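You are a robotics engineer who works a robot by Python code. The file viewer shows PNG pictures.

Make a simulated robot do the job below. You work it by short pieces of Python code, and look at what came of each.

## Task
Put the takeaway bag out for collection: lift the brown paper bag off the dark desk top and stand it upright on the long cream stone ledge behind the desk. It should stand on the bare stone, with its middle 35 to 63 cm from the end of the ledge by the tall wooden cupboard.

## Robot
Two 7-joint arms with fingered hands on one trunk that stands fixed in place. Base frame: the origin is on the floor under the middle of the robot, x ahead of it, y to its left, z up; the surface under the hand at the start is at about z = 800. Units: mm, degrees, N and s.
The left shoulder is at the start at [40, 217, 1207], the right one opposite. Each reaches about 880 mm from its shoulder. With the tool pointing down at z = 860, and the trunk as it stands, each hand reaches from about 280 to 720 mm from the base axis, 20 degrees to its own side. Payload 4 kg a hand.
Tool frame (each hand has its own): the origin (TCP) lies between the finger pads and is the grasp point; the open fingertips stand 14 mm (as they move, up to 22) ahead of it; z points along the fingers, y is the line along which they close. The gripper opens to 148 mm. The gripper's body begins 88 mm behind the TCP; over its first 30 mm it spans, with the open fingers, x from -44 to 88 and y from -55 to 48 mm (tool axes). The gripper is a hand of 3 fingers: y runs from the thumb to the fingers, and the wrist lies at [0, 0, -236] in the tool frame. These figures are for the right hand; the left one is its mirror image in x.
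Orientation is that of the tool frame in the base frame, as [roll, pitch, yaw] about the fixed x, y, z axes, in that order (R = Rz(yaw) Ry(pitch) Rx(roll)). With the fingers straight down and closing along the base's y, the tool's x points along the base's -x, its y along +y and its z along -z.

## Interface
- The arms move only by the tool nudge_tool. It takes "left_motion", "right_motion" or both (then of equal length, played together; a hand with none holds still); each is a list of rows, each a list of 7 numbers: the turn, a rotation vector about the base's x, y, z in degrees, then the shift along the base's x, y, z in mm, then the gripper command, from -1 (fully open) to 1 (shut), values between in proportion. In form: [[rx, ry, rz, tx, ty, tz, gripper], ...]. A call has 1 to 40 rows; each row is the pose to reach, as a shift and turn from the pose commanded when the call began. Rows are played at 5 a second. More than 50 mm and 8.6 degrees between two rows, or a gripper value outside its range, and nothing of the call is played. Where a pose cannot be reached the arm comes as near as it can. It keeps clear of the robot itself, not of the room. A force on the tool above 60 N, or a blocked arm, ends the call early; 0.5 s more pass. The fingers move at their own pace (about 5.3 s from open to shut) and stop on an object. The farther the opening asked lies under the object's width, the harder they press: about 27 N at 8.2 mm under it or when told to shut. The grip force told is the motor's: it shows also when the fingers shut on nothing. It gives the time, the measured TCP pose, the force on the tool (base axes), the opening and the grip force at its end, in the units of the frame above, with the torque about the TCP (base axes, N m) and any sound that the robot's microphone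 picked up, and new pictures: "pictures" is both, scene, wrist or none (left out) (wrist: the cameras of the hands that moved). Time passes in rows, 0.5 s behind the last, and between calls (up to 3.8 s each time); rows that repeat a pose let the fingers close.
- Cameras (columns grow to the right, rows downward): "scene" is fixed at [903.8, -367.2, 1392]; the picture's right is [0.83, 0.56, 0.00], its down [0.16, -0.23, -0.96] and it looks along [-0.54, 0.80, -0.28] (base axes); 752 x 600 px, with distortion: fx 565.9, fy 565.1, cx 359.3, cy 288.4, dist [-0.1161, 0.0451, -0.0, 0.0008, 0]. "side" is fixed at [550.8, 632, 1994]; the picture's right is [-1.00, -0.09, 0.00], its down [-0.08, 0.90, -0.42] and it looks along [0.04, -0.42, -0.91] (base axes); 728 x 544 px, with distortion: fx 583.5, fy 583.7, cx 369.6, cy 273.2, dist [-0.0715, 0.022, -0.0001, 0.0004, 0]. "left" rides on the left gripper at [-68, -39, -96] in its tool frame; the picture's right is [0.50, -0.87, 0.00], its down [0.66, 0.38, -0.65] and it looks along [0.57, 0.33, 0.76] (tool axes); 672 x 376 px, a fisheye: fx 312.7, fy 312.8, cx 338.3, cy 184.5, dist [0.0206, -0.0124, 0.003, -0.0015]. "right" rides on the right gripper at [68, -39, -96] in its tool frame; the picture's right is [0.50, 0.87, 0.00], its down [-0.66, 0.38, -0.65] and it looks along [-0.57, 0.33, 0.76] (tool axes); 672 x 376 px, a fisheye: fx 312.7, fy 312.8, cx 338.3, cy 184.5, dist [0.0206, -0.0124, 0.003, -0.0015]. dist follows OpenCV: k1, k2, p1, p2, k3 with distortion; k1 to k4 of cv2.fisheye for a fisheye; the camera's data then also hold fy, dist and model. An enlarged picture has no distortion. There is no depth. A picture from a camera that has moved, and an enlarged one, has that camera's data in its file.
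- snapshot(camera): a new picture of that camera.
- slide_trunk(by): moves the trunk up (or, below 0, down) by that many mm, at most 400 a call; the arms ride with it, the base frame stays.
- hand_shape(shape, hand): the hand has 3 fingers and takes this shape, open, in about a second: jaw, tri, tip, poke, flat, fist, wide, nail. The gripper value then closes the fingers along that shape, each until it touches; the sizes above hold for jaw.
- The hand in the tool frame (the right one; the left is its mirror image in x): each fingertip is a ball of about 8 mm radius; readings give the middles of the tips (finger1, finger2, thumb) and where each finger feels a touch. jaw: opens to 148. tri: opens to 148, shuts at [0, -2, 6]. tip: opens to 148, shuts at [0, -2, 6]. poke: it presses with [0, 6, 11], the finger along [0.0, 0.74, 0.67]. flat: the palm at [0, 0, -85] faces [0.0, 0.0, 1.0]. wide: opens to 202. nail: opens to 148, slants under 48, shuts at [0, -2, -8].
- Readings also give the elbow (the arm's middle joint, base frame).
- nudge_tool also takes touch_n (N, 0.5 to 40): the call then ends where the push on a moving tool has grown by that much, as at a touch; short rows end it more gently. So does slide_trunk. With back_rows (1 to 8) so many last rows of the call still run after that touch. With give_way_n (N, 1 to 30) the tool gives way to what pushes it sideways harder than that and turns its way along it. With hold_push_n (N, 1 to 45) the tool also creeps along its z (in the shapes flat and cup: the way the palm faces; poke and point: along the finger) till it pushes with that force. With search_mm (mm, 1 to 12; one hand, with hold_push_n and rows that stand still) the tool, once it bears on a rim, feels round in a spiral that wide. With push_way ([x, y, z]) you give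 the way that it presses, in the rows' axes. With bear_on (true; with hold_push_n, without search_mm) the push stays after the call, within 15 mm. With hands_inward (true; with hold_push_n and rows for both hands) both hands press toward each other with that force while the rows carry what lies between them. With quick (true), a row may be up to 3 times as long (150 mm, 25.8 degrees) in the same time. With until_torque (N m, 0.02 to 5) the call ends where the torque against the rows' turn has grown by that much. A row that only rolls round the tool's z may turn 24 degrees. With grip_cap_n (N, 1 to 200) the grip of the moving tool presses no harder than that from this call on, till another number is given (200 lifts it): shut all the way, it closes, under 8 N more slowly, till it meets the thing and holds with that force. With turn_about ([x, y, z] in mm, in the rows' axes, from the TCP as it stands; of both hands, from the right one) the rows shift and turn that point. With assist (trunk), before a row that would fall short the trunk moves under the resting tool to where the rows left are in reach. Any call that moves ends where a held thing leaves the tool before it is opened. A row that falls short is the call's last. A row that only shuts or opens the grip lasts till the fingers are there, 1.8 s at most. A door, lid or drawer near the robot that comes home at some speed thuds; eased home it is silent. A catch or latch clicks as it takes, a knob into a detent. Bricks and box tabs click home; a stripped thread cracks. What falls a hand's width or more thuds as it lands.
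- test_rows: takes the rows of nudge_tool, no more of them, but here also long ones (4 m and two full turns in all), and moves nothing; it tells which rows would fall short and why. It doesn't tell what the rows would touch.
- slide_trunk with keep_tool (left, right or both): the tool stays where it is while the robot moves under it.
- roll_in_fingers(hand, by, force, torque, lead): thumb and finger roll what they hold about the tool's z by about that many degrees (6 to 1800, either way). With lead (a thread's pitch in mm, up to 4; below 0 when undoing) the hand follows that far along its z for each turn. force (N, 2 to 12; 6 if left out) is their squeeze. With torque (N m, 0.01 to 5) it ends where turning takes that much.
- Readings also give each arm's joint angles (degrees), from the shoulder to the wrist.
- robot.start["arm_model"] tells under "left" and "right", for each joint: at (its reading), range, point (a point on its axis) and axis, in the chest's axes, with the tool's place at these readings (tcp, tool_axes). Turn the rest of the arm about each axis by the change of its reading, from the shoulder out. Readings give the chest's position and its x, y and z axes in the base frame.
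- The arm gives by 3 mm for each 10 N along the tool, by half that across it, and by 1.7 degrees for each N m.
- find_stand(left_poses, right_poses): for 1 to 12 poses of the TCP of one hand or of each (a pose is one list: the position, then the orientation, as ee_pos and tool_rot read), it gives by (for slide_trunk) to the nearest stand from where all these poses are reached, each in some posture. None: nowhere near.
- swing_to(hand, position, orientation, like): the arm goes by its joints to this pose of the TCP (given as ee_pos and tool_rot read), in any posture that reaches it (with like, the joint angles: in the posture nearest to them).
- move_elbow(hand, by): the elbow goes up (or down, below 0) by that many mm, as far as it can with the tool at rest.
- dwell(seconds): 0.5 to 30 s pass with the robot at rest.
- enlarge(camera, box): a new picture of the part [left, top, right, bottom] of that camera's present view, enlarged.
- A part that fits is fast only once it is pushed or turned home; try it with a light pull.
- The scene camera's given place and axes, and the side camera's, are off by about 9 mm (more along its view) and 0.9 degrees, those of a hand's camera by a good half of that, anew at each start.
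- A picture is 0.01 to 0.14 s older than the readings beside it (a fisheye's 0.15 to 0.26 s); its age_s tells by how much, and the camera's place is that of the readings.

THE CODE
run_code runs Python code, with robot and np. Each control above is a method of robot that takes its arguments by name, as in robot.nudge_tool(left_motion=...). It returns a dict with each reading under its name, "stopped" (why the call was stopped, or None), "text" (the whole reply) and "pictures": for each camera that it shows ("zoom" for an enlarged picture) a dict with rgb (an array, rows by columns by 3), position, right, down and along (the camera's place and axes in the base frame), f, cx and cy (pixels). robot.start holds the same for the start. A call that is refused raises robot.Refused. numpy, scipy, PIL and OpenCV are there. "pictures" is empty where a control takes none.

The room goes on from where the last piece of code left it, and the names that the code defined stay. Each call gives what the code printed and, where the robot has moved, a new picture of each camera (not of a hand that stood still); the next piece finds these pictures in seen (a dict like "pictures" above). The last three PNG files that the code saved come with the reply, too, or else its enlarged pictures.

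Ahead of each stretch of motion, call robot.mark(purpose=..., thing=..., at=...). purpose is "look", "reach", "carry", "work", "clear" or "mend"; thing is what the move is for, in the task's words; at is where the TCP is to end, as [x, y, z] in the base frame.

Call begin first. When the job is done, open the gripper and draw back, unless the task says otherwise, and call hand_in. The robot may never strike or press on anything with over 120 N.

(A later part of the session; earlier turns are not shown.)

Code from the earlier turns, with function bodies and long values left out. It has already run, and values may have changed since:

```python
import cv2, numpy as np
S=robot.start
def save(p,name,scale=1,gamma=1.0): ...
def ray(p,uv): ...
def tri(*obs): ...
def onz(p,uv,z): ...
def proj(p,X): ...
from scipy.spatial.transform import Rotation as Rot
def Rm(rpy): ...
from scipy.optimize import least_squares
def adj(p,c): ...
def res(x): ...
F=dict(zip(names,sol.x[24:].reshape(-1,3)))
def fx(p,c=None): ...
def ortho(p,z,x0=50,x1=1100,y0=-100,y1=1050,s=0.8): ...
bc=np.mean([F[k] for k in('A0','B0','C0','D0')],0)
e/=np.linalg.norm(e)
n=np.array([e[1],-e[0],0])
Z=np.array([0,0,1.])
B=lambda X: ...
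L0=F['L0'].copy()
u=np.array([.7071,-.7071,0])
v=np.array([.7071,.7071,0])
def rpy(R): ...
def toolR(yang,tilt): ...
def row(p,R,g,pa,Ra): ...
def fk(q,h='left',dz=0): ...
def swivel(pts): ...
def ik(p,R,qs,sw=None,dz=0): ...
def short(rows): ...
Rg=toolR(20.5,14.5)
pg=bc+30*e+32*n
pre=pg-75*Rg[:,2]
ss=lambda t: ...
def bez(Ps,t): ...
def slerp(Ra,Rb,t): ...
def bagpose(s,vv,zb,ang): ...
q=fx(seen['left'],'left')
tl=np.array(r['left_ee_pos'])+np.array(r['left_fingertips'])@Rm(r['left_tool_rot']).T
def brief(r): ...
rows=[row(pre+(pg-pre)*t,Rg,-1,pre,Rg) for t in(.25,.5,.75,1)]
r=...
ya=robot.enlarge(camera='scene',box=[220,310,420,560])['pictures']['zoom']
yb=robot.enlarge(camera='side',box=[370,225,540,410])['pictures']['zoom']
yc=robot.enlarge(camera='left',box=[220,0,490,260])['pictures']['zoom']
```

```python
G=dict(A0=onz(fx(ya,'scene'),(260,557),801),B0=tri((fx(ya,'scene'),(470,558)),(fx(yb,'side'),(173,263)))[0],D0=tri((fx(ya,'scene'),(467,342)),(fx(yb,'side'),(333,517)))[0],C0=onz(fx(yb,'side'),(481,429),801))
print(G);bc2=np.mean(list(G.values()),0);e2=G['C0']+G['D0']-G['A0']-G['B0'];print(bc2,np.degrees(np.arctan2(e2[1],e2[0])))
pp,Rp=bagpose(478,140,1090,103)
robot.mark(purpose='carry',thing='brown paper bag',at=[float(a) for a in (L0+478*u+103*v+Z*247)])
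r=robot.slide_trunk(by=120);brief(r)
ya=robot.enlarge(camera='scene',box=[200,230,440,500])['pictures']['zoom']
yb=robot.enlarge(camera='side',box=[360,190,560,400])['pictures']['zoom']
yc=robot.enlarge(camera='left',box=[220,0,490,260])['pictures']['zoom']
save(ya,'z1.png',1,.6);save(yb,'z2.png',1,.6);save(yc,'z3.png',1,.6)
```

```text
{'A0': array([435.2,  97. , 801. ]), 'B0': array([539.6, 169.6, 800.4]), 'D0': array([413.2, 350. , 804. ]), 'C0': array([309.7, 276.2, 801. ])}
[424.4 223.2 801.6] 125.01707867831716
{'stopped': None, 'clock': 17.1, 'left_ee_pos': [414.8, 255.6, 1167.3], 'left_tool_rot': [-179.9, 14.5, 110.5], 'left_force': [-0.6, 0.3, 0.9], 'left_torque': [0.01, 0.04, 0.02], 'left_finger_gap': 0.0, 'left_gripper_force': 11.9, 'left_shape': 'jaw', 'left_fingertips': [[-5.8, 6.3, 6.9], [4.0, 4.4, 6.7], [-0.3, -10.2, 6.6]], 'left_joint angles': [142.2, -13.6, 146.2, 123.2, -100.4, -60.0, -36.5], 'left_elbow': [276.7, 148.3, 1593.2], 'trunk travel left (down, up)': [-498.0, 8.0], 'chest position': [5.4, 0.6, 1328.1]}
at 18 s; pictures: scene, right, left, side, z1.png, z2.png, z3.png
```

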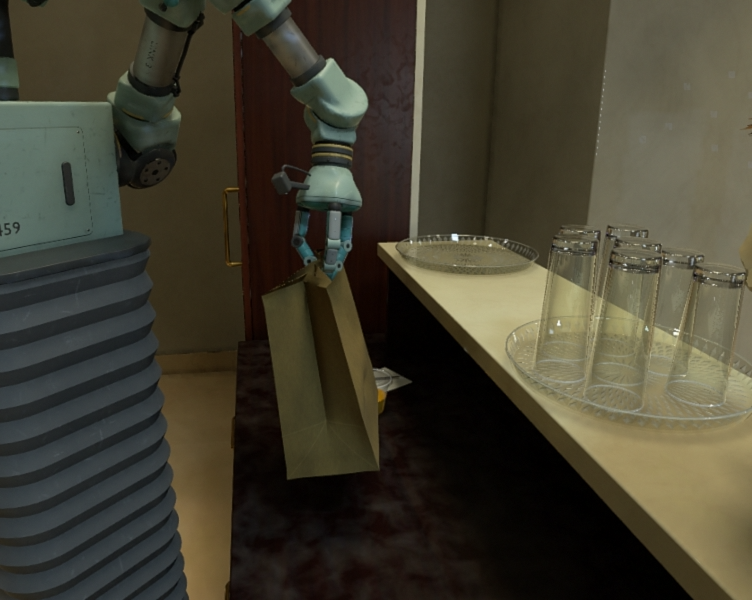

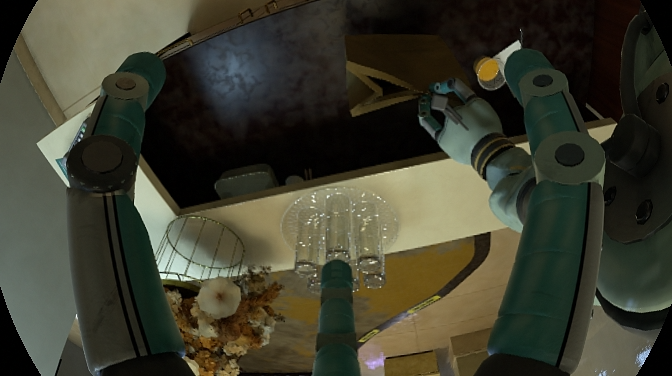

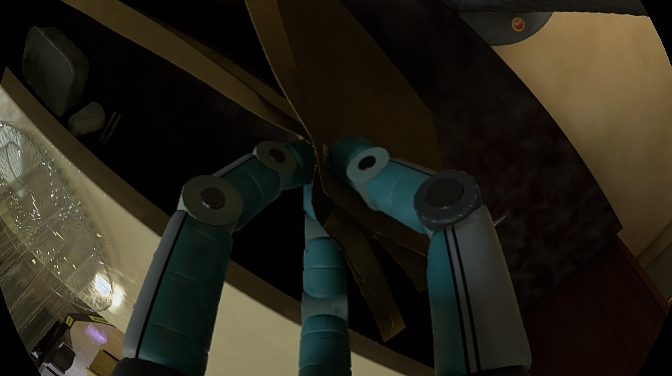

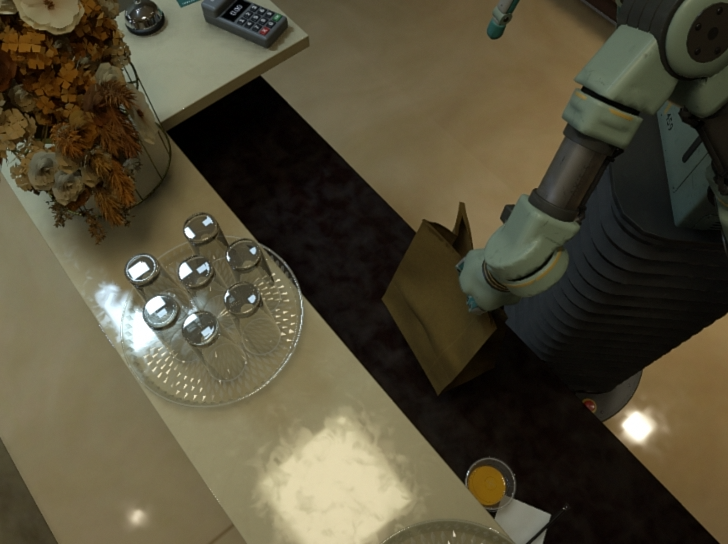

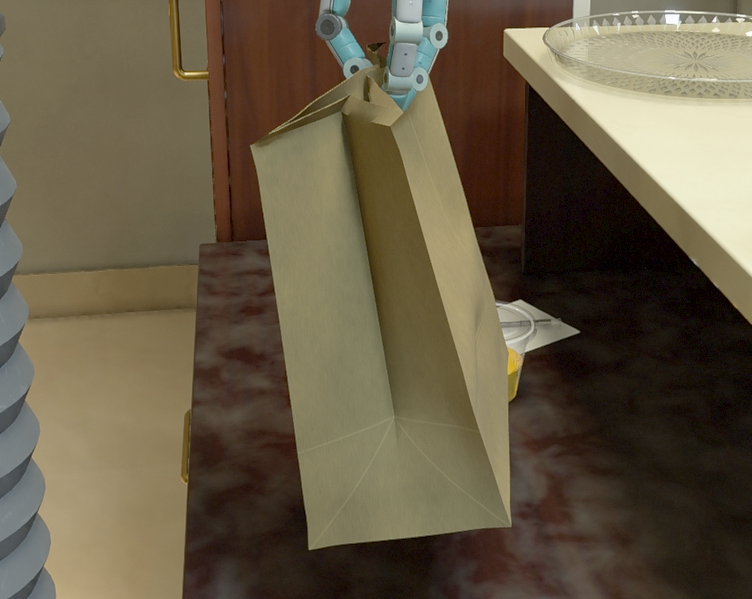

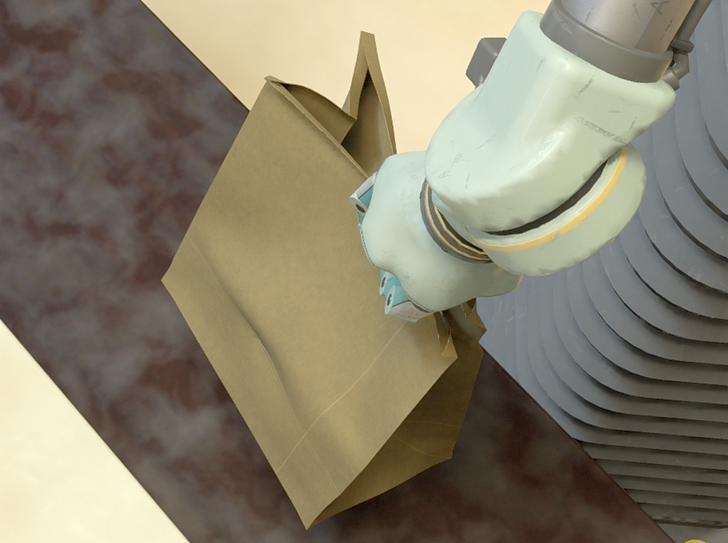

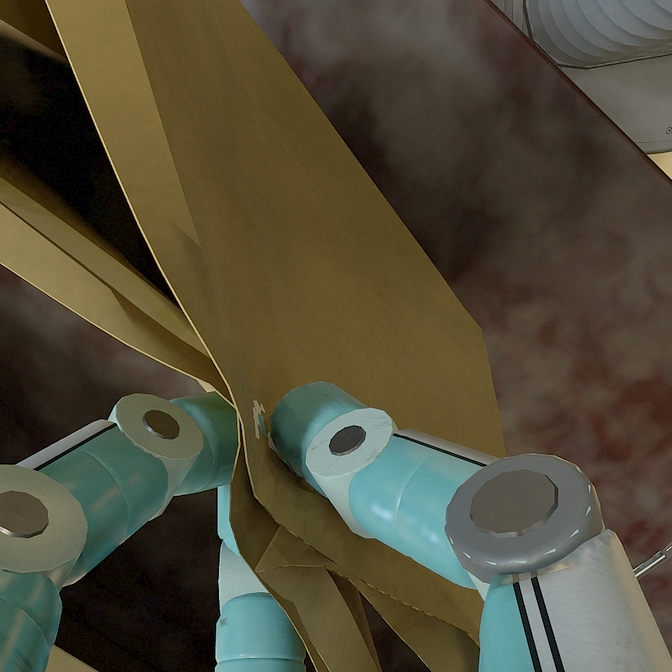

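```python
loc={k:np.array([(F[k]-bc)@e,(F[k]-bc)@n,0]) for k in('A0','B0','C0','D0')}
loc={k:np.array([a[1],a[0],0]) for k,a in loc.items()}  # bag axes: x=n, y=e, z up
def fitbag(obs,c0,yaw0):
    def f(x):
        R=Rm(x[3:]);return np.concatenate([proj(p,x[:3]+R@loc[k])[0]-uv for k,p,uv in obs])
    s=least_squares(f,np.r_[c0,0,0,yaw0]);print('fit',s.x,'res',s.fun);return s.x[:3],Rm(s.x[3:])
a,b,c=fx(ya,'scene'),fx(yb,'side'),fx(yc,'left')
cb,Rb=fitbag([('A0',a,(309,550)),('B0',a,(511,526)),('B0',b,(161,280)),('D0',b,(308,529)),('C0',b,(452,456)),('C0',c,(481,328))],bc2+120*Z,35)
pt=np.array(r['left_ee_pos']);Rt_=Rm(r['left_tool_rot'])
off=Rb.T@(pt-cb);Rrel=Rb.T@Rt_;print('tcp in bag',off,[cb+Rb@loc[k] for k in loc],(cb-L0)@u,(cb-L0)@v)
eul=rpy(Rb)
def carry(N=34,vend=138,zend=1112):
    out=[]
    s0,v0=(cb-L0)@u,(cb-L0)@v
    for i in range(1,N+1):
        t=i/N;t=.35*t+.65*ss(t)
        s_,v_,z_=bez([(s0,v0,cb[2]),(s0-10,v0-10,1060),(480,v0-25,1170),(478,-170,1165),(478,0,1140),(478,vend,zend)],t)
        k=ss(np.clip((t-.1)/.82,0,1));l=1-ss(np.clip(t/.5,0,1))
        R=Rm([eul[0]*l,eul[1]*l,eul[2]+(135-eul[2])*k]);c=L0+s_*u+v_*v;c[2]=z_
        out.append((c+R@off,R@Rrel,c,R))
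    return out
path=carry()
for p_,R_,c_,Rb_ in path:
    cs=np.array([c_+Rb_@loc[k] for k in loc]);print(p_,'s',((cs-L0)@u).min().round(),((cs-L0)@u).max().round(),'vmax',((cs-L0)@v).max().round(),'zmin',cs[:,2].min().round(),rpy(Rb_)[2].round())
rows=[row(p_,R_,1,pt,Rt_) for p_,R_,_,_ in path]
print(short(rows+[row(path[-1][0]-28*Z,path[-1][1],1,pt,Rt_)]),path[-1][0]-236*path[-1][1][:,2])
```

```text
fit [449.2 243.4 919.9   0.5  -9.   33.4] res [ 1.6 -0.7 -0.6  0.4 -1.3 -0.4 -1.4 -2.  -5.6  2.3  6.5 -0.8]
tcp in bag [ 16.8  31.3 247.5] [array([457.8, 118.3, 909.2]), array([561.3, 185.9, 928.6]), array([337.2, 301.7, 911.2]), array([440.4, 367.6, 930.5])] 555.8583442589774 -180.31244494101495
[ 413.9  255.7 1175.6] s 435.0 675.0 vmax -99.0 zmin 918.0 33.0
[ 412.9  256.1 1186.1] s 434.0 674.0 vmax -100.0 zmin 928.0 33.0
[ 411.5  256.8 1198.3] s 432.0 672.0 vmax -101.0 zmin 940.0 33.0
[ 410.1  258.2 1212.2] s 430.0 670.0 vmax -102.0 zmin 954.0 33.0
[ 408.5  260.2 1227.3] s 427.0 668.0 vmax -103.0 zmin 970.0 33.0
[ 406.9  262.9 1243.3] s 424.0 664.0 vmax -104.0 zmin 986.0 34.0
[ 405.2  266.2 1259.9] s 420.0 660.0 vmax -106.0 zmin 1003.0 34.0
[ 403.5  270.  1276.7] s 417.0 654.0 vmax -109.0 zmin 1021.0 36.0
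[ 401.7  274.6 1293.3] s 414.0 647.0 vmax -113.0 zmin 1038.0 38.0
[ 400.1  279.9 1309.3] s 411.0 639.0 vmax -118.0 zmin 1055.0 41.0
[ 398.5  286.1 1324.4] s 410.0 630.0 vmax -123.0 zmin 1072.0 45.0
[ 397.   293.  1338.3] s 401.0 629.0 vmax -112.0 zmin 1087.0 50.0
[ 395.8  300.6 1350.8] s 391.0 628.0 vmax -99.0 zmin 1100.0 55.0
[ 394.9  308.7 1361.7] s 383.0 627.0 vmax -84.0 zmin 1112.0 62.0
[ 394.6  316.8 1371. ] s 375.0 625.0 vmax -67.0 zmin 1123.0 68.0
[ 395.3  324.8 1378.5] s 370.0 621.0 vmax -50.0 zmin 1131.0 75.0
[ 397.5  332.2 1384.5] s 368.0 616.0 vmax -32.0 zmin 1137.0 82.0
[ 401.8  339.7 1388.8] s 368.0 610.0 vmax -14.0 zmin 1141.0 90.0
[ 408.4  347.9 1391.6] s 370.0 603.0 vmax 4.0 zmin 1144.0 97.0
[ 417.1  357.  1392.9] s 374.0 594.0 vmax 21.0 zmin 1145.0 103.0
[ 427.9  367.  1393. ] s 380.0 585.0 vmax 39.0 zmin 1145.0 110.0
[ 440.3  378.  1392.1] s 386.0 576.0 vmax 57.0 zmin 1145.0 116.0
[ 454.   389.9 1390.3] s 393.0 567.0 vmax 75.0 zmin 1143.0 121.0
[ 468.6  402.5 1387.9] s 399.0 560.0 vmax 93.0 zmin 1140.0 125.0
[ 483.7  415.7 1384.9] s 405.0 553.0 vmax 111.0 zmin 1137.0 129.0
[ 498.8  429.2 1381.7] s 410.0 548.0 vmax 130.0 zmin 1134.0 131.0
[ 513.5  442.7 1378.4] s 413.0 544.0 vmax 148.0 zmin 1131.0 133.0
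[ 527.5  455.9 1375. ] s 415.0 542.0 vmax 167.0 zmin 1127.0 134.0
[ 540.5  468.6 1371.7] s 416.0 541.0 vmax 185.0 zmin 1124.0 135.0
[ 552.2  480.4 1368.6] s 415.0 541.0 vmax 201.0 zmin 1121.0 135.0
[ 562.7  490.9 1365.8] s 415.0 541.0 vmax 216.0 zmin 1118.0 135.0
[ 571.8  499.9 1363.3] s 415.0 541.0 vmax 229.0 zmin 1116.0 135.0
[ 579.3  507.4 1361.2] s 415.0 541.0 vmax 239.0 zmin 1114.0 135.0
[ 585.1  513.3 1359.5] s 415.0 541.0 vmax 248.0 zmin 1112.0 135.0
ok [ 508.4  505.8 1582.6]
at 18 s; pictures: scene, side
```

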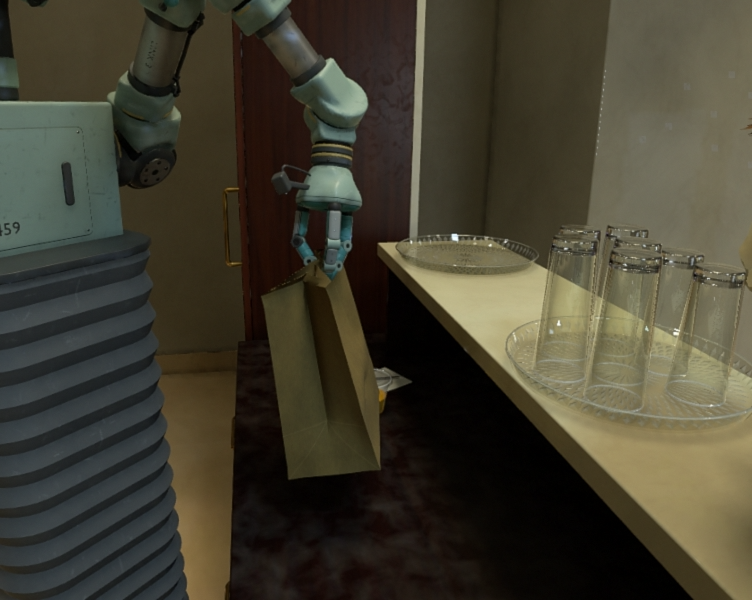

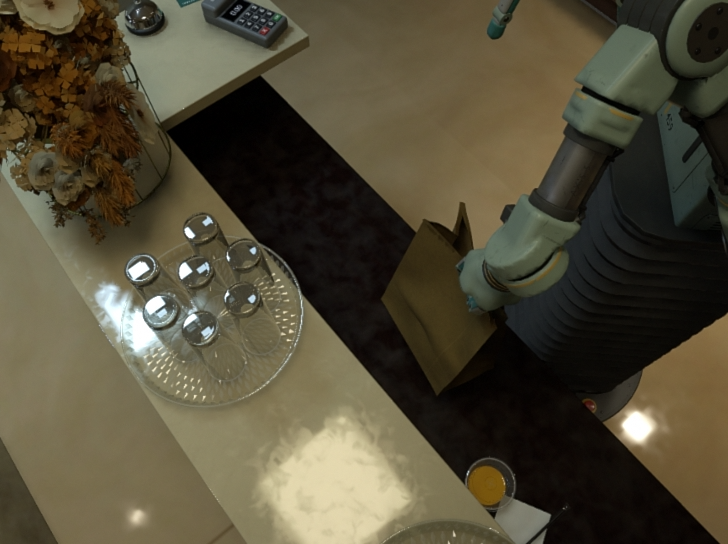

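```python
path=carry(30,138,1118)
rows=[row(p_,R_,1,pt,Rt_) for p_,R_,_,_ in path]
t=short(rows);print(t)
if t=='ok':
    r=robot.nudge_tool(left_motion=rows);brief(r)
    ya=robot.enlarge(camera='scene',box=[380,70,700,370])['pictures']['zoom']
    yb=robot.enlarge(camera='side',box=[200,340,470,544])['pictures']['zoom']
    yc=robot.enlarge(camera='left',box=[220,0,490,260])['pictures']['zoom']
    save(ya,'z1.png',1,.8);save(yb,'z2.png',1,.8);save(yc,'z3.png',1,.6)
```

```text
ok
{'stopped': None, 'clock': 24.7, 'left_ee_pos': [584.0, 516.3, 1366.8], 'left_tool_rot': [-171.2, 16.9, -145.5], 'left_force': [-0.7, -0.8, 0.5], 'left_torque': [0.0, 0.04, -0.01], 'left_finger_gap': 0.0, 'left_gripper_force': 11.8, 'left_shape': 'jaw', 'left_fingertips': [[-5.8, 6.3, 6.9], [4.7, 5.0, 6.4], [-0.3, -10.2, 6.6]], 'left_joint angles': [131.5, 8.7, 117.2, 52.3, -98.6, -95.8, 99.1], 'left_elbow': [315.0, 299.3, 1553.1], "left joints allow a turn about the tool's z of": [280.0, -70.0], 'trunk travel left (down, up)': [-498.0, 8.0], 'chest position': [6.1, 2.0, 1326.6]}
at 25 s; pictures: scene, left, side, z1.png, z2.png, z3.png
```

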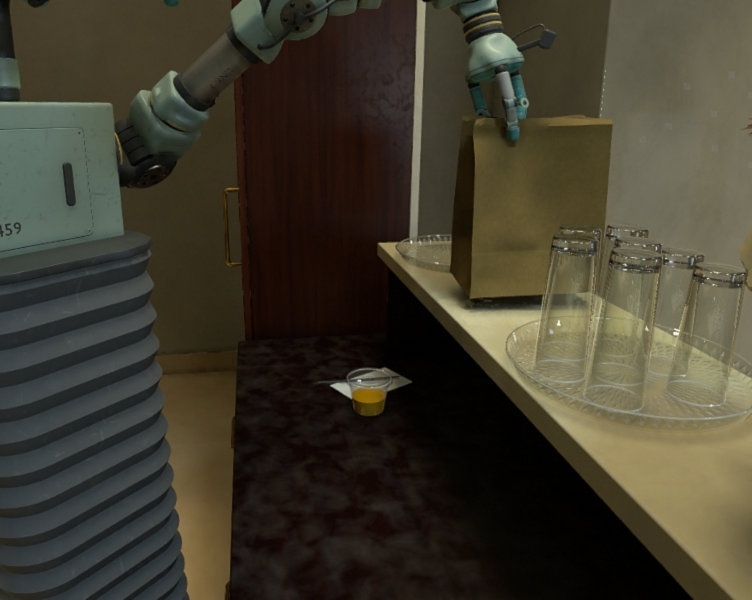

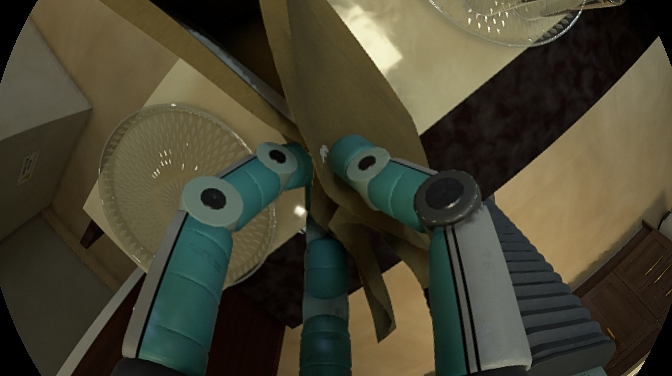

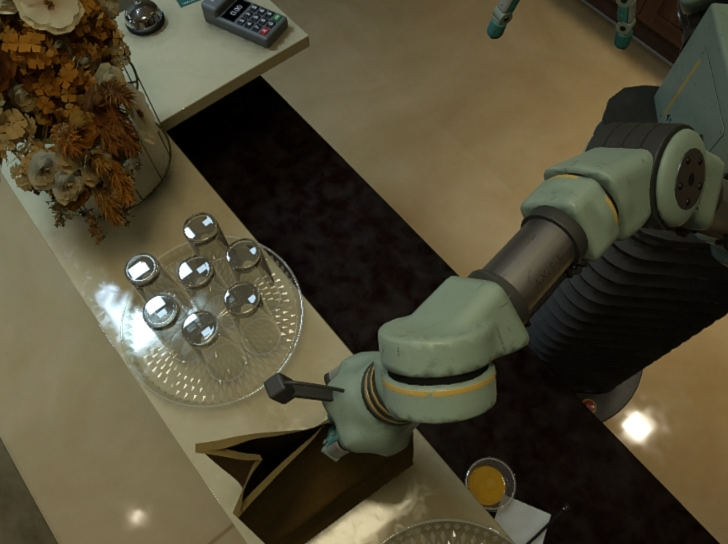

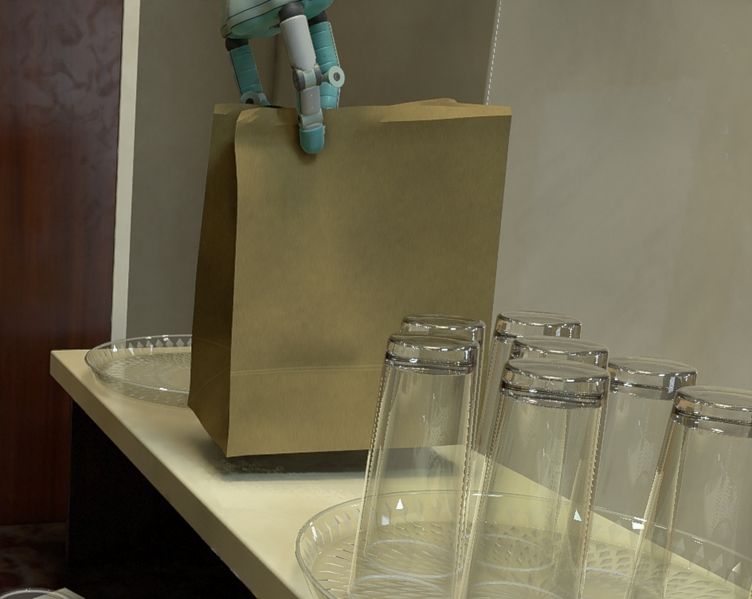

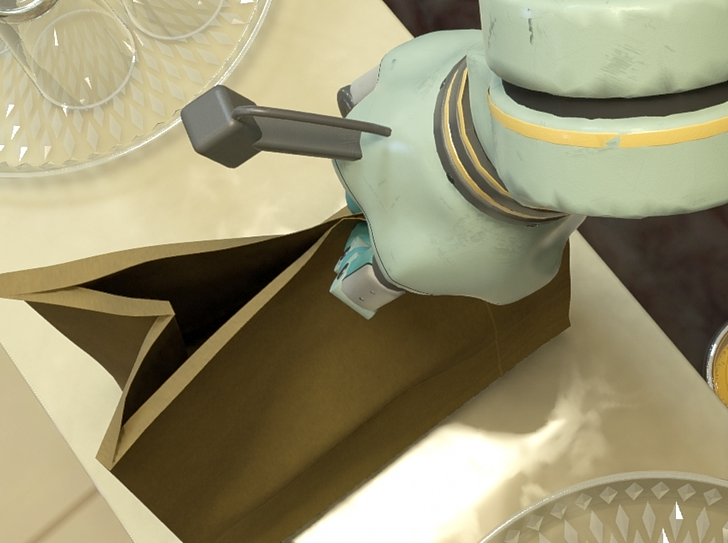

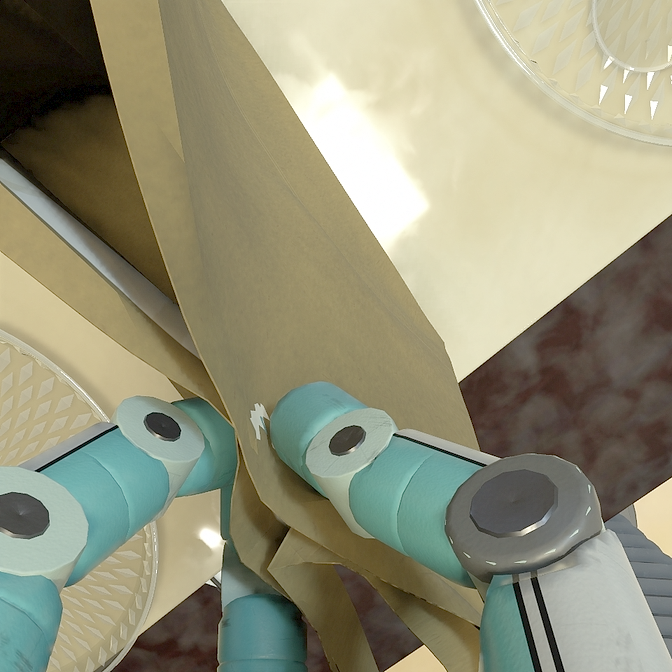

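```python
a,b,c=fx(ya,'scene'),fx(yb,'side'),fx(yc,'left')
cb3,Rb3=fitbag([('C0',a,(226,457)),('D0',a,(188,405)),('A0',a,(478,444)),('D0',b,(571,325)),('C0',c,(445,344))],path[-1][2],135)
SV=lambda X:np.array([(X-L0)@u,(X-L0)@v,X[2]])
print(SV(cb3),{k:SV(cb3+Rb3@loc[k]) for k in loc})
print([ (SV(t[0]),t[1]) for t in(tri((a,(188,405)),(b,(571,325))),tri((a,(226,457)),(c,(445,344))))])
print('edge',[SV(onz(c,uv,1090)) for uv in[(459,381),(672,199)]],[SV(onz(b,uv,1090)) for uv in[(577,229),(706,378)]],'base edge',SV(onz(b,(309,541),1118)))
print('trays',SV(onz(b,(540,500),1112)),SV(onz(c,(540,85),1112)))
```

```text
fit [ 612.6  544.  1118.7   -1.5   -5.1  131.1] res [-1.1 -0.  -0.4 -0.3  0.1  0.   0.4  0.9  0.7 -1.3]
[ 458.9  147.9 1118.7] {'A0': array([ 528.7,  252.6, 1115.9]), 'B0': array([ 404.4,  261.5, 1127.1]), 'C0': array([ 512.7,   33.6, 1110.4]), 'D0': array([ 389.6,   43.8, 1121.5])}
[(array([ 390.2,   43.9, 1121.3]), [0.2, 0.2]), (array([ 512.3,   33.9, 1110.4]), [0.8, 0.8])]
edge [array([ 506.2,    3.3, 1090. ]), array([ 656.1,    9.5, 1090. ])] [array([ 429.6,    1.1, 1090. ]), array([ 321.5,   -0.2, 1090. ])] base edge [ 396.8  220.6 1118. ]
trays [ 334.3  114.3 1112. ] [ 623.2  106.7 1112. ]
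at 25 s; pictures: none, as the robot has not moved
```

```python
pt=np.array(r['left_ee_pos']);Rt_=Rm(r['left_tool_rot'])
off3=Rb3.T@(pt-cb3);print(off3,SV(pt))
Rc=Rot.from_euler('z',2,degrees=True).as_matrix()@Rot.from_rotvec(-u*1.5,degrees=True).as_matrix()
steps=[(2,0,-6,.25),(4,-2,-13,.55),(4,-3,-19,.8),(0,-5,-24,1),(-6,-6,-27.5,1),(-11,-6,-30,1),(-14,-6,-31.5,1)]
rows=[row(pt+ds*u+dv*v+dz*Z,slerp(Rt_,Rc@Rt_,k),1,pt,Rt_) for ds,dv,dz,k in steps]
r=robot.nudge_tool(left_motion=rows,touch_n=4);brief(r)
ya=robot.enlarge(camera='scene',box=[380,70,700,370])['pictures']['zoom']
yb=robot.enlarge(camera='side',box=[200,340,470,544])['pictures']['zoom']
yc=robot.enlarge(camera='left',box=[220,0,490,260])['pictures']['zoom']
save(ya,'z1.png',1,.8);save(yb,'z2.png',1,.8);save(yc,'z3.png',1,.6)
```

```text
[ 20.   33.5 248.2] [ 458.2  108.  1366.8]
{'stopped': None, 'clock': 27.7, 'left_ee_pos': [570.6, 520.5, 1335.2], 'left_tool_rot': [-171.0, 15.3, -143.8], 'left_force': [-0.5, -0.2, 1.5], 'left_torque': [0.0, -0.04, -0.01], 'left_finger_gap': 0.0, 'left_gripper_force': 12.3, 'left_shape': 'jaw', 'left_fingertips': [[-5.8, 6.3, 6.9], [4.7, 5.0, 6.4], [-0.3, -10.2, 6.6]], 'left_joint angles': [130.9, 7.6, 117.6, 60.0, -99.9, -91.0, 94.1], 'left_elbow': [321.1, 291.3, 1553.8], "left joints allow a turn about the tool's z of": [270.0, -70.0], 'trunk travel left (down, up)': [-498.0, 8.0], 'chest position': [5.8, 2.0, 1326.7]}
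at 28 s; pictures: scene, left, side, z1.png, z2.png, z3.png
```

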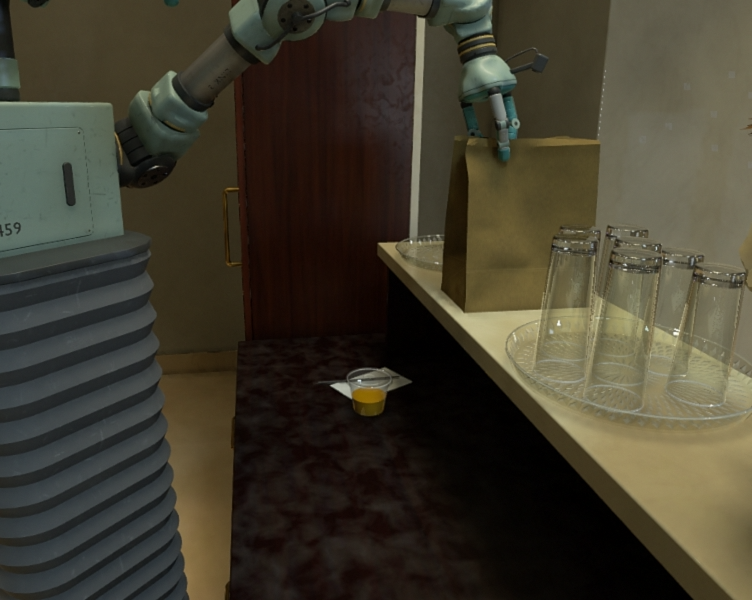

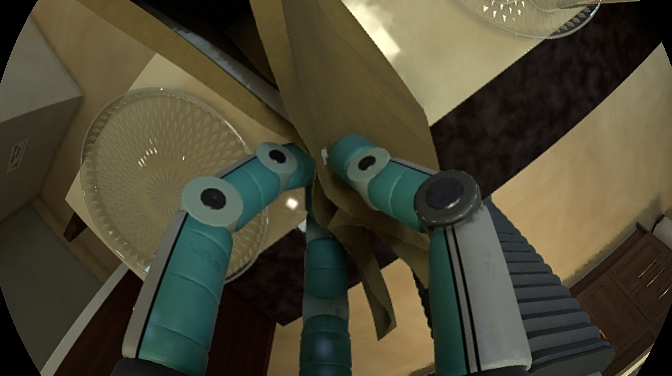

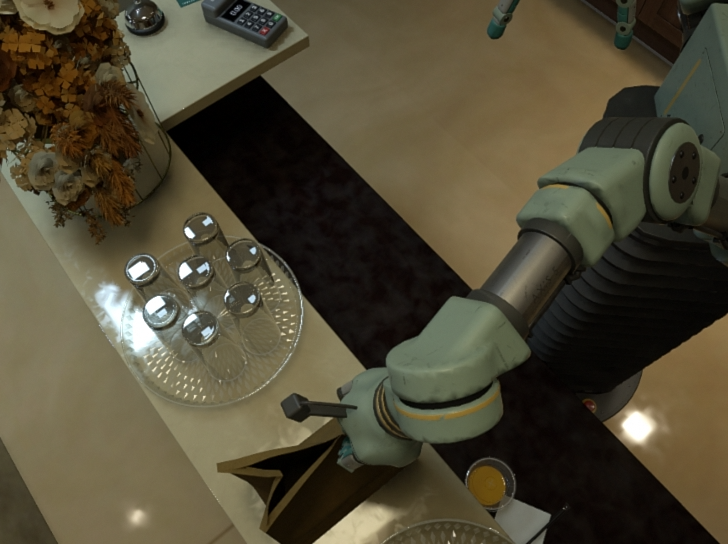

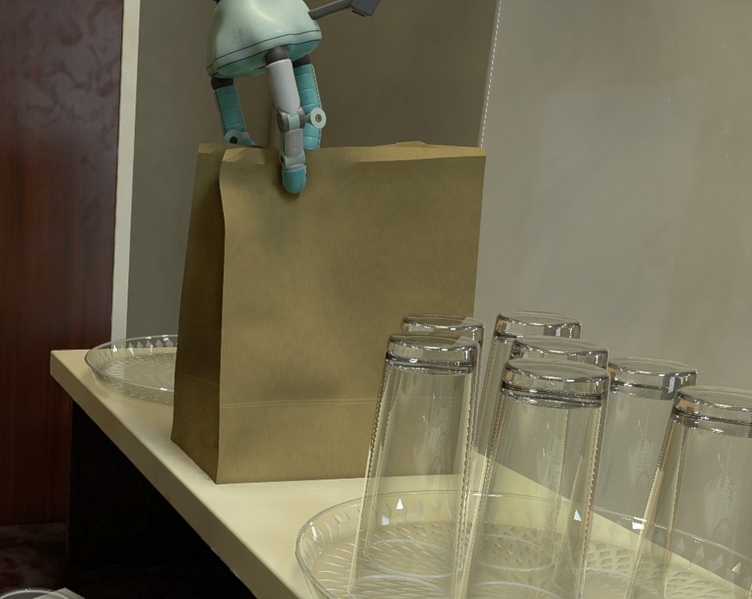

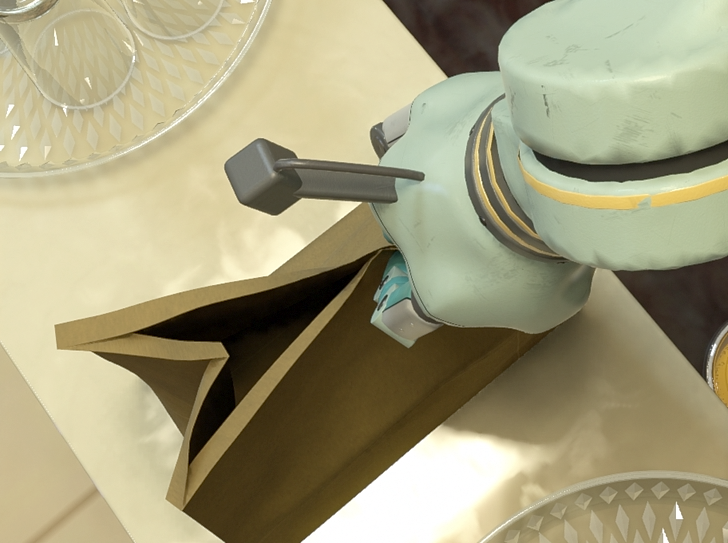

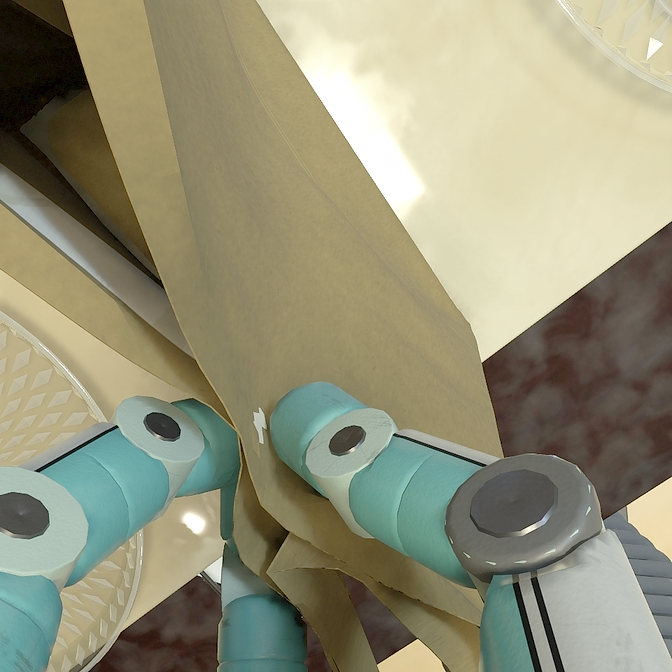

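```python
a,b,c=fx(ya,'scene'),fx(yb,'side'),fx(yc,'left')
C0=onz(a,(216,484),1090);D0=onz(a,(171,440),1090);C0b=onz(c,(471,324),1090)
print(SV(C0),SV(D0),SV(C0b),SV(tri((a,(216,484)),(c,(471,324)))[0]),[SV(onz(b,uv,1090)) for uv in[(555,328),(303,541)]])
ee=onz(b,(555,328),1090)-onz(b,(303,541),1090);ee/=np.linalg.norm(ee);nn=np.cross(ee,Z)
cb4=(C0+D0)/2-110*ee;Rb4=np.stack([nn,ee,Z],1);print(SV(cb4),rpy(Rb4))
pt=np.array(r['left_ee_pos']);Rt_=Rm(r['left_tool_rot'])
print('tcp in bag',Rb4.T@(pt-cb4),rpy(Rb4.T@Rt_),'at grasp',rpy(np.stack([n,e,Z],1).T@Rg))
Ro=Rb4@np.stack([n,e,Z],1).T@Rg
po=cb4+Rb4@np.array([31,33,252])
print('open tips in bag',(po+np.array(S['left_fingertips'])@Ro.T-cb4)@Rb4)
up=po+55*Z+14*ee;back=up+45*Z-170*v-40*u
print(up,back,short([row(po,Ro,-1,pt,Rt_),row(up,Ro,-1,pt,Rt_),row(back,Ro,-1,pt,Rt_)]))
```

```text
[ 520.4   24.3 1090. ] [ 396.5   27.1 1090. ] [ 515.5   24.4 1090. ] [ 516.    25.  1088.8] [array([ 396.1,   47.6, 1090. ]), array([ 400.3,  225. , 1090. ])]
[ 461.   135.7 1090. ] [  0.    0.  133.6]
tcp in bag [ 14.4  34.5 245.2] [-171.    15.3   82.6] at grasp [180.   14.5  82.1]
open tips in bag [[ 61.9 -42.3 263.3]
 [ 80.9  94.  228.2]
 [-50.1  42.7 245.9]]
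[ 550.2  523.9 1397. ] [ 401.7  432.  1442. ] ok
at 28 s; pictures: scene, side
```

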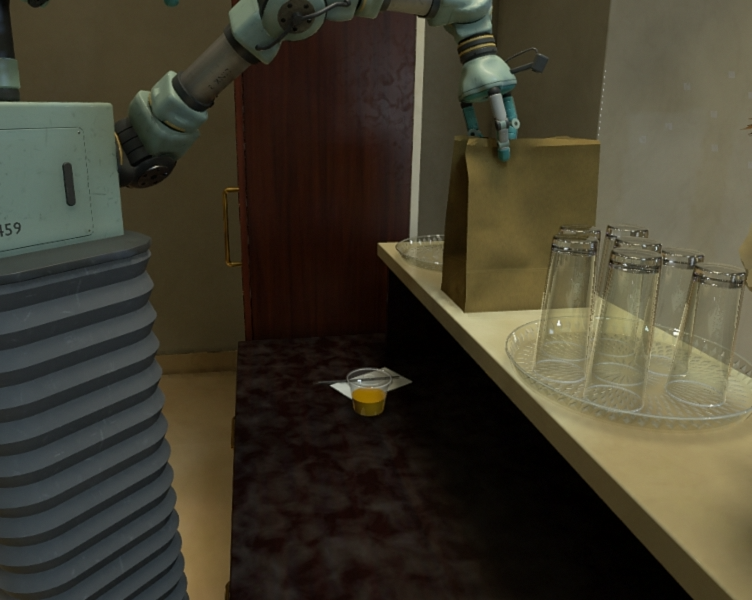

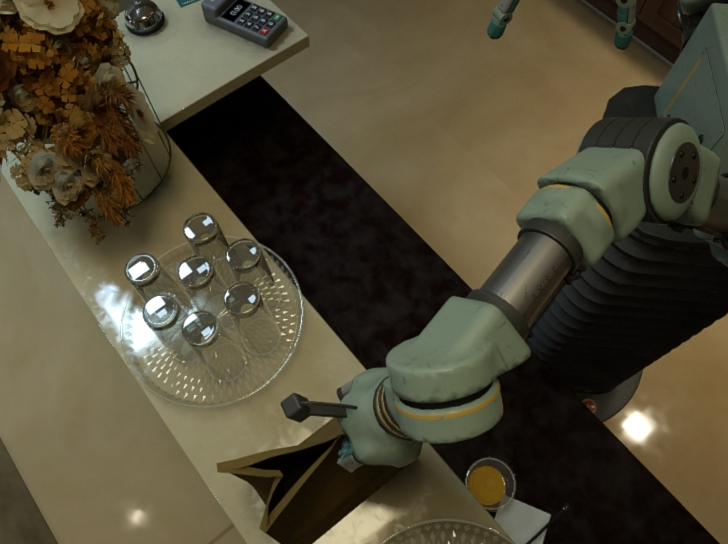

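```python
robot.mark(purpose='clear',thing='brown paper bag',at=[float(x) for x in back])
N=25
rows=[row(pt+(po-pt)*i/N,slerp(Rt_,Ro,i/N),float(max(-1,1-2*(i+2)/N)),pt,Rt_) for i in range(1,N+1)]
r=robot.nudge_tool(left_motion=rows);brief(r)
ya=robot.enlarge(camera='scene',box=[380,70,700,370])['pictures']['zoom']
yb=robot.enlarge(camera='side',box=[200,340,470,544])['pictures']['zoom']
save(ya,'z1.png',1,.8);save(yb,'z2.png',1,.8)
```

```text
{'stopped': None, 'clock': 33.1, 'left_ee_pos': [559.0, 532.5, 1341.0], 'left_tool_rot': [-179.5, 14.6, -143.9], 'left_force': [0.9, -1.1, -0.6], 'left_torque': [0.0, 0.0, -0.03], 'left_finger_gap': 147.7, 'left_gripper_force': 0.1, 'left_shape': 'jaw', 'left_fingertips': [[-70.8, 40.8, 5.7], [70.7, 40.6, 6.2], [0.1, -82.0, 5.4]], 'left_joint angles': [128.8, 5.9, 113.5, 57.0, -103.1, -93.1, 98.1], 'left_elbow': [328.2, 284.9, 1543.4], "left joints allow a turn about the tool's z of": [280.0, -70.0], 'trunk travel left (down, up)': [-498.0, 8.0], 'chest position': [6.2, 2.0, 1326.6]}
at 33 s; pictures: scene, left, side, z1.png, z2.png
```

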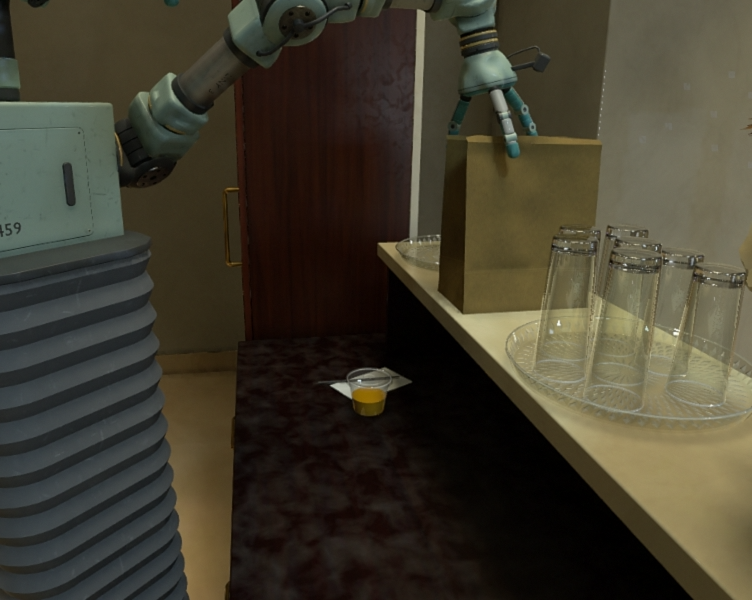

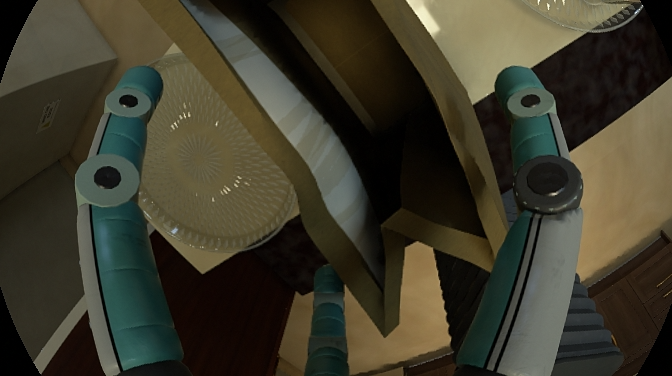

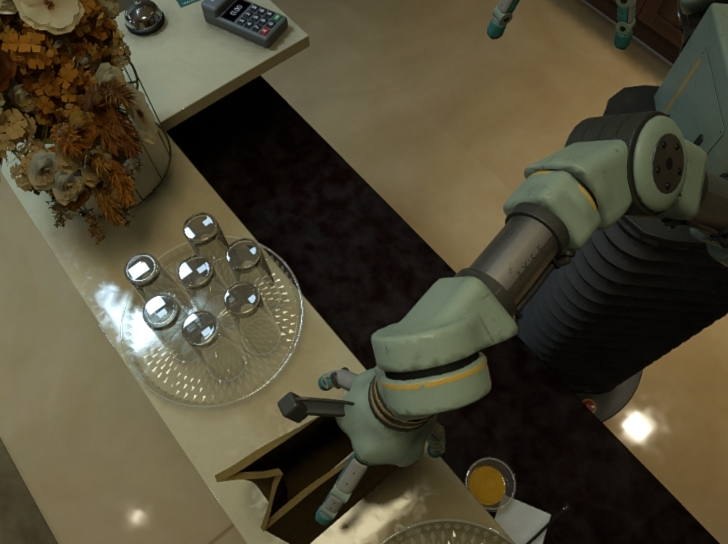

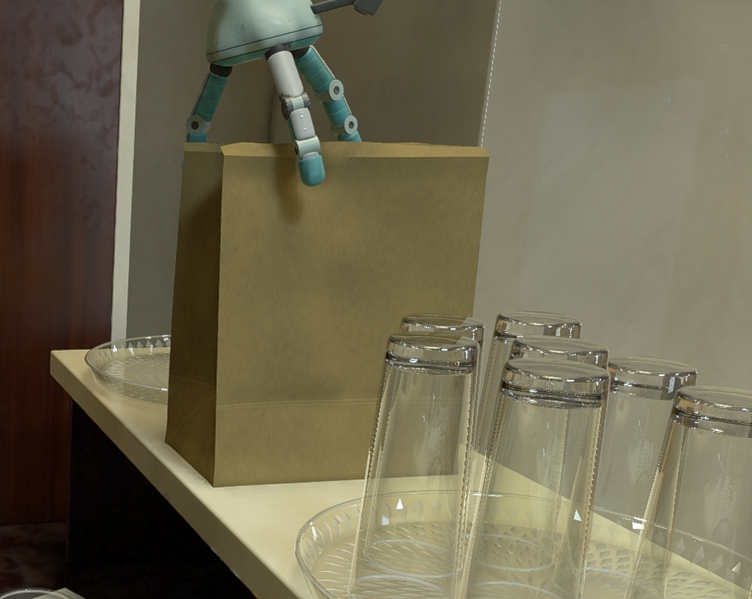

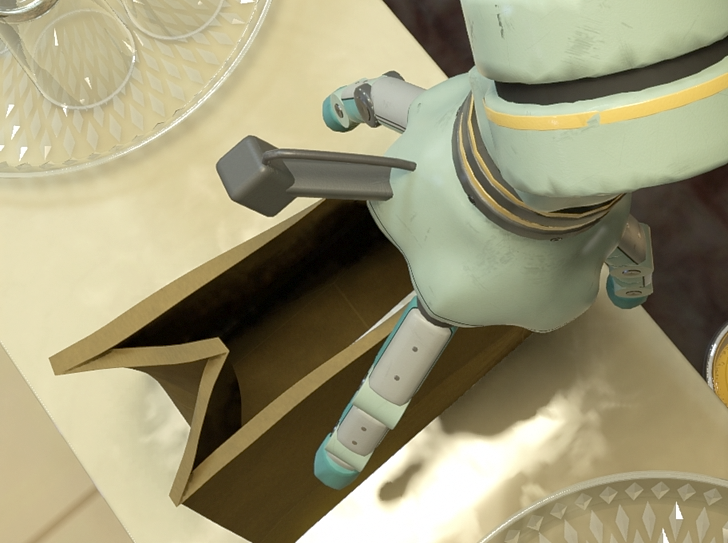

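```python
N=14
rows=[row(bez([po,po+75*Z+5*ee,po+105*Z+35*ee,back],ss(i/N)),Ro,-1,po,Ro) for i in range(1,N+1)]
t=short(rows);print(t)
if t=='ok':
    r=robot.nudge_tool(left_motion=rows);brief(r)
ya=robot.enlarge(camera='scene',box=[380,70,700,370])['pictures']['zoom']
yb=robot.enlarge(camera='side',box=[200,340,470,544])['pictures']['zoom']
save(ya,'z1.png',1,.8);save(yb,'z2.png',1,.8)
```

```text
ok
{'stopped': None, 'clock': 36.4, 'left_ee_pos': [400.1, 431.0, 1440.9], 'left_tool_rot': [-179.6, 14.7, -143.9], 'left_force': [-1.0, 0.5, -0.6], 'left_torque': [0.02, 0.02, -0.02], 'left_finger_gap': 147.7, 'left_gripper_force': 0.0, 'left_shape': 'jaw', 'left_fingertips': [[-70.8, 40.8, 5.7], [70.7, 40.6, 6.2], [0.1, -82.0, 5.4]], 'left_joint angles': [149.9, -15.6, 107.3, 91.9, -109.1, -96.4, 86.3], 'left_elbow': [228.3, 147.7, 1632.0], "left joints allow a turn about the tool's z of": [280.0, -60.0], 'trunk travel left (down, up)': [-498.0, 8.0], 'chest position': [3.9, 0.0, 1325.7]}
at 36 s; pictures: scene, left, side, z1.png, z2.png
```

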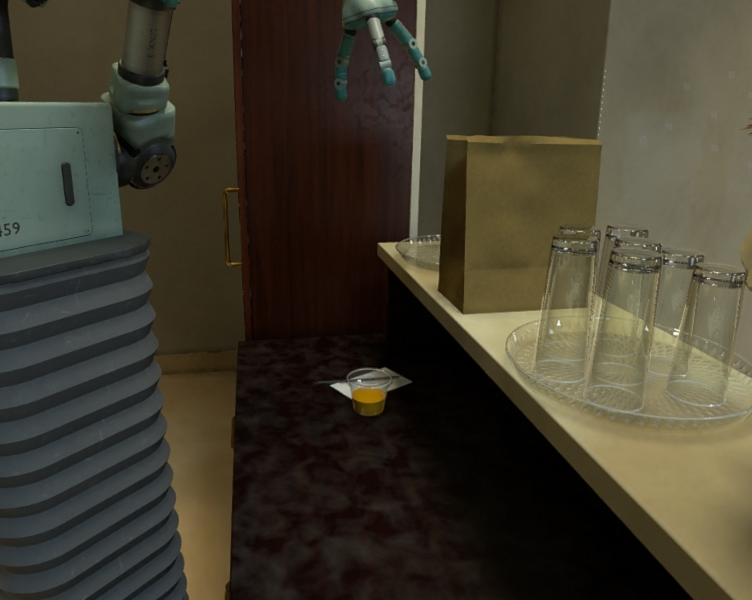

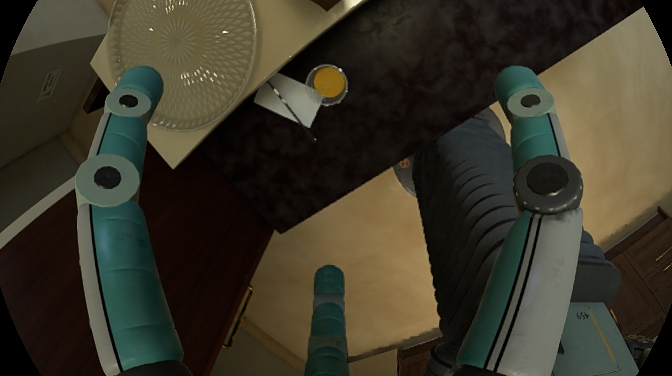

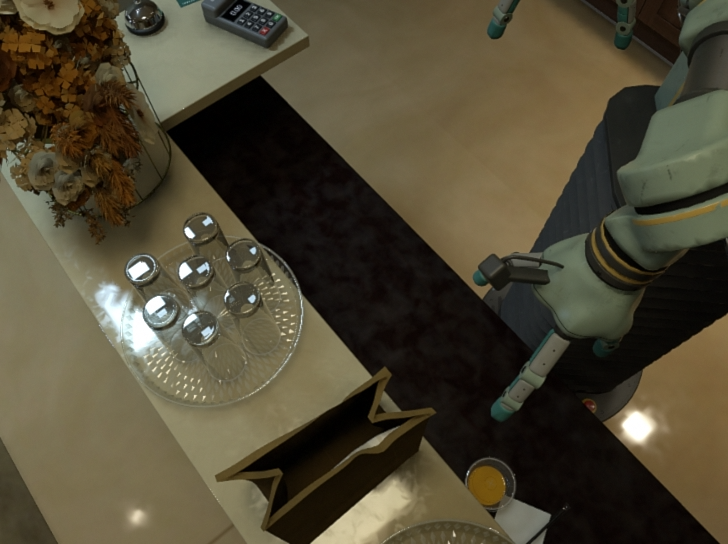

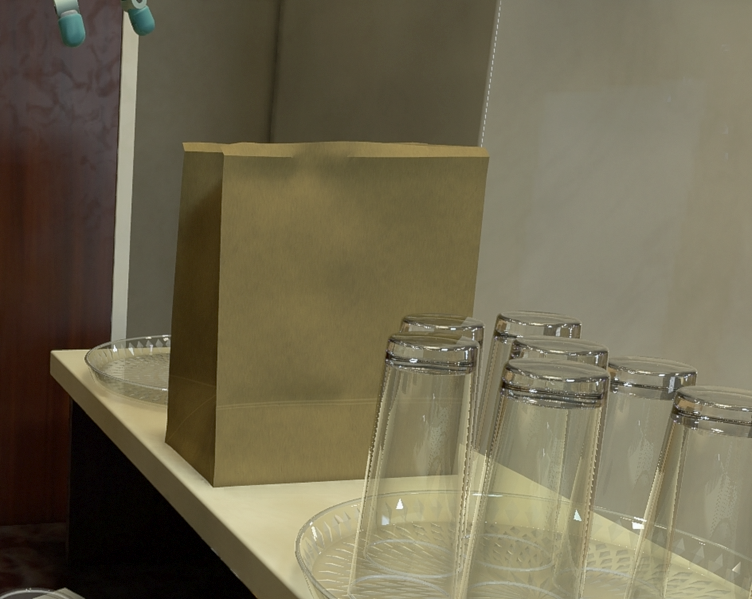

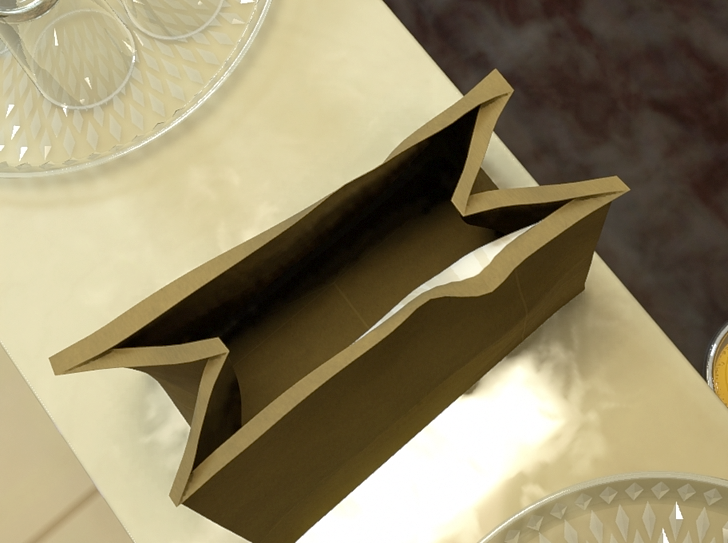

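```python
a,b=fx(ya,'scene'),fx(yb,'side')
C0=onz(a,(213,487),1090);D0=tri((a,(165,441)),(b,(585,288)))[0];E=onz(b,(297,541),1090)
ee=D0-E;ee[2]=0;ee/=np.linalg.norm(ee)
print(SV(C0),SV(D0),SV(E),'middle',SV((C0+D0)/2-110*ee))
print('top',SV(tri((a,(183,142)),(b,(630,189)))[0]),SV(tri((a,(489,156)),(b,(49,358)))[0]))
```

```text
[ 527.    19.3 1090. ] [ 401.5   19.8 1090.9] [ 402.3  227.5 1090. ] middle [ 464.7  129.5 1090.4]
top [ 405.    20.7 1357.5] [ 504.4  244.3 1350.6]
at 36 s; pictures: none, as the robot has not moved
```

Request:
hand_in()

```text
Handed in.
```

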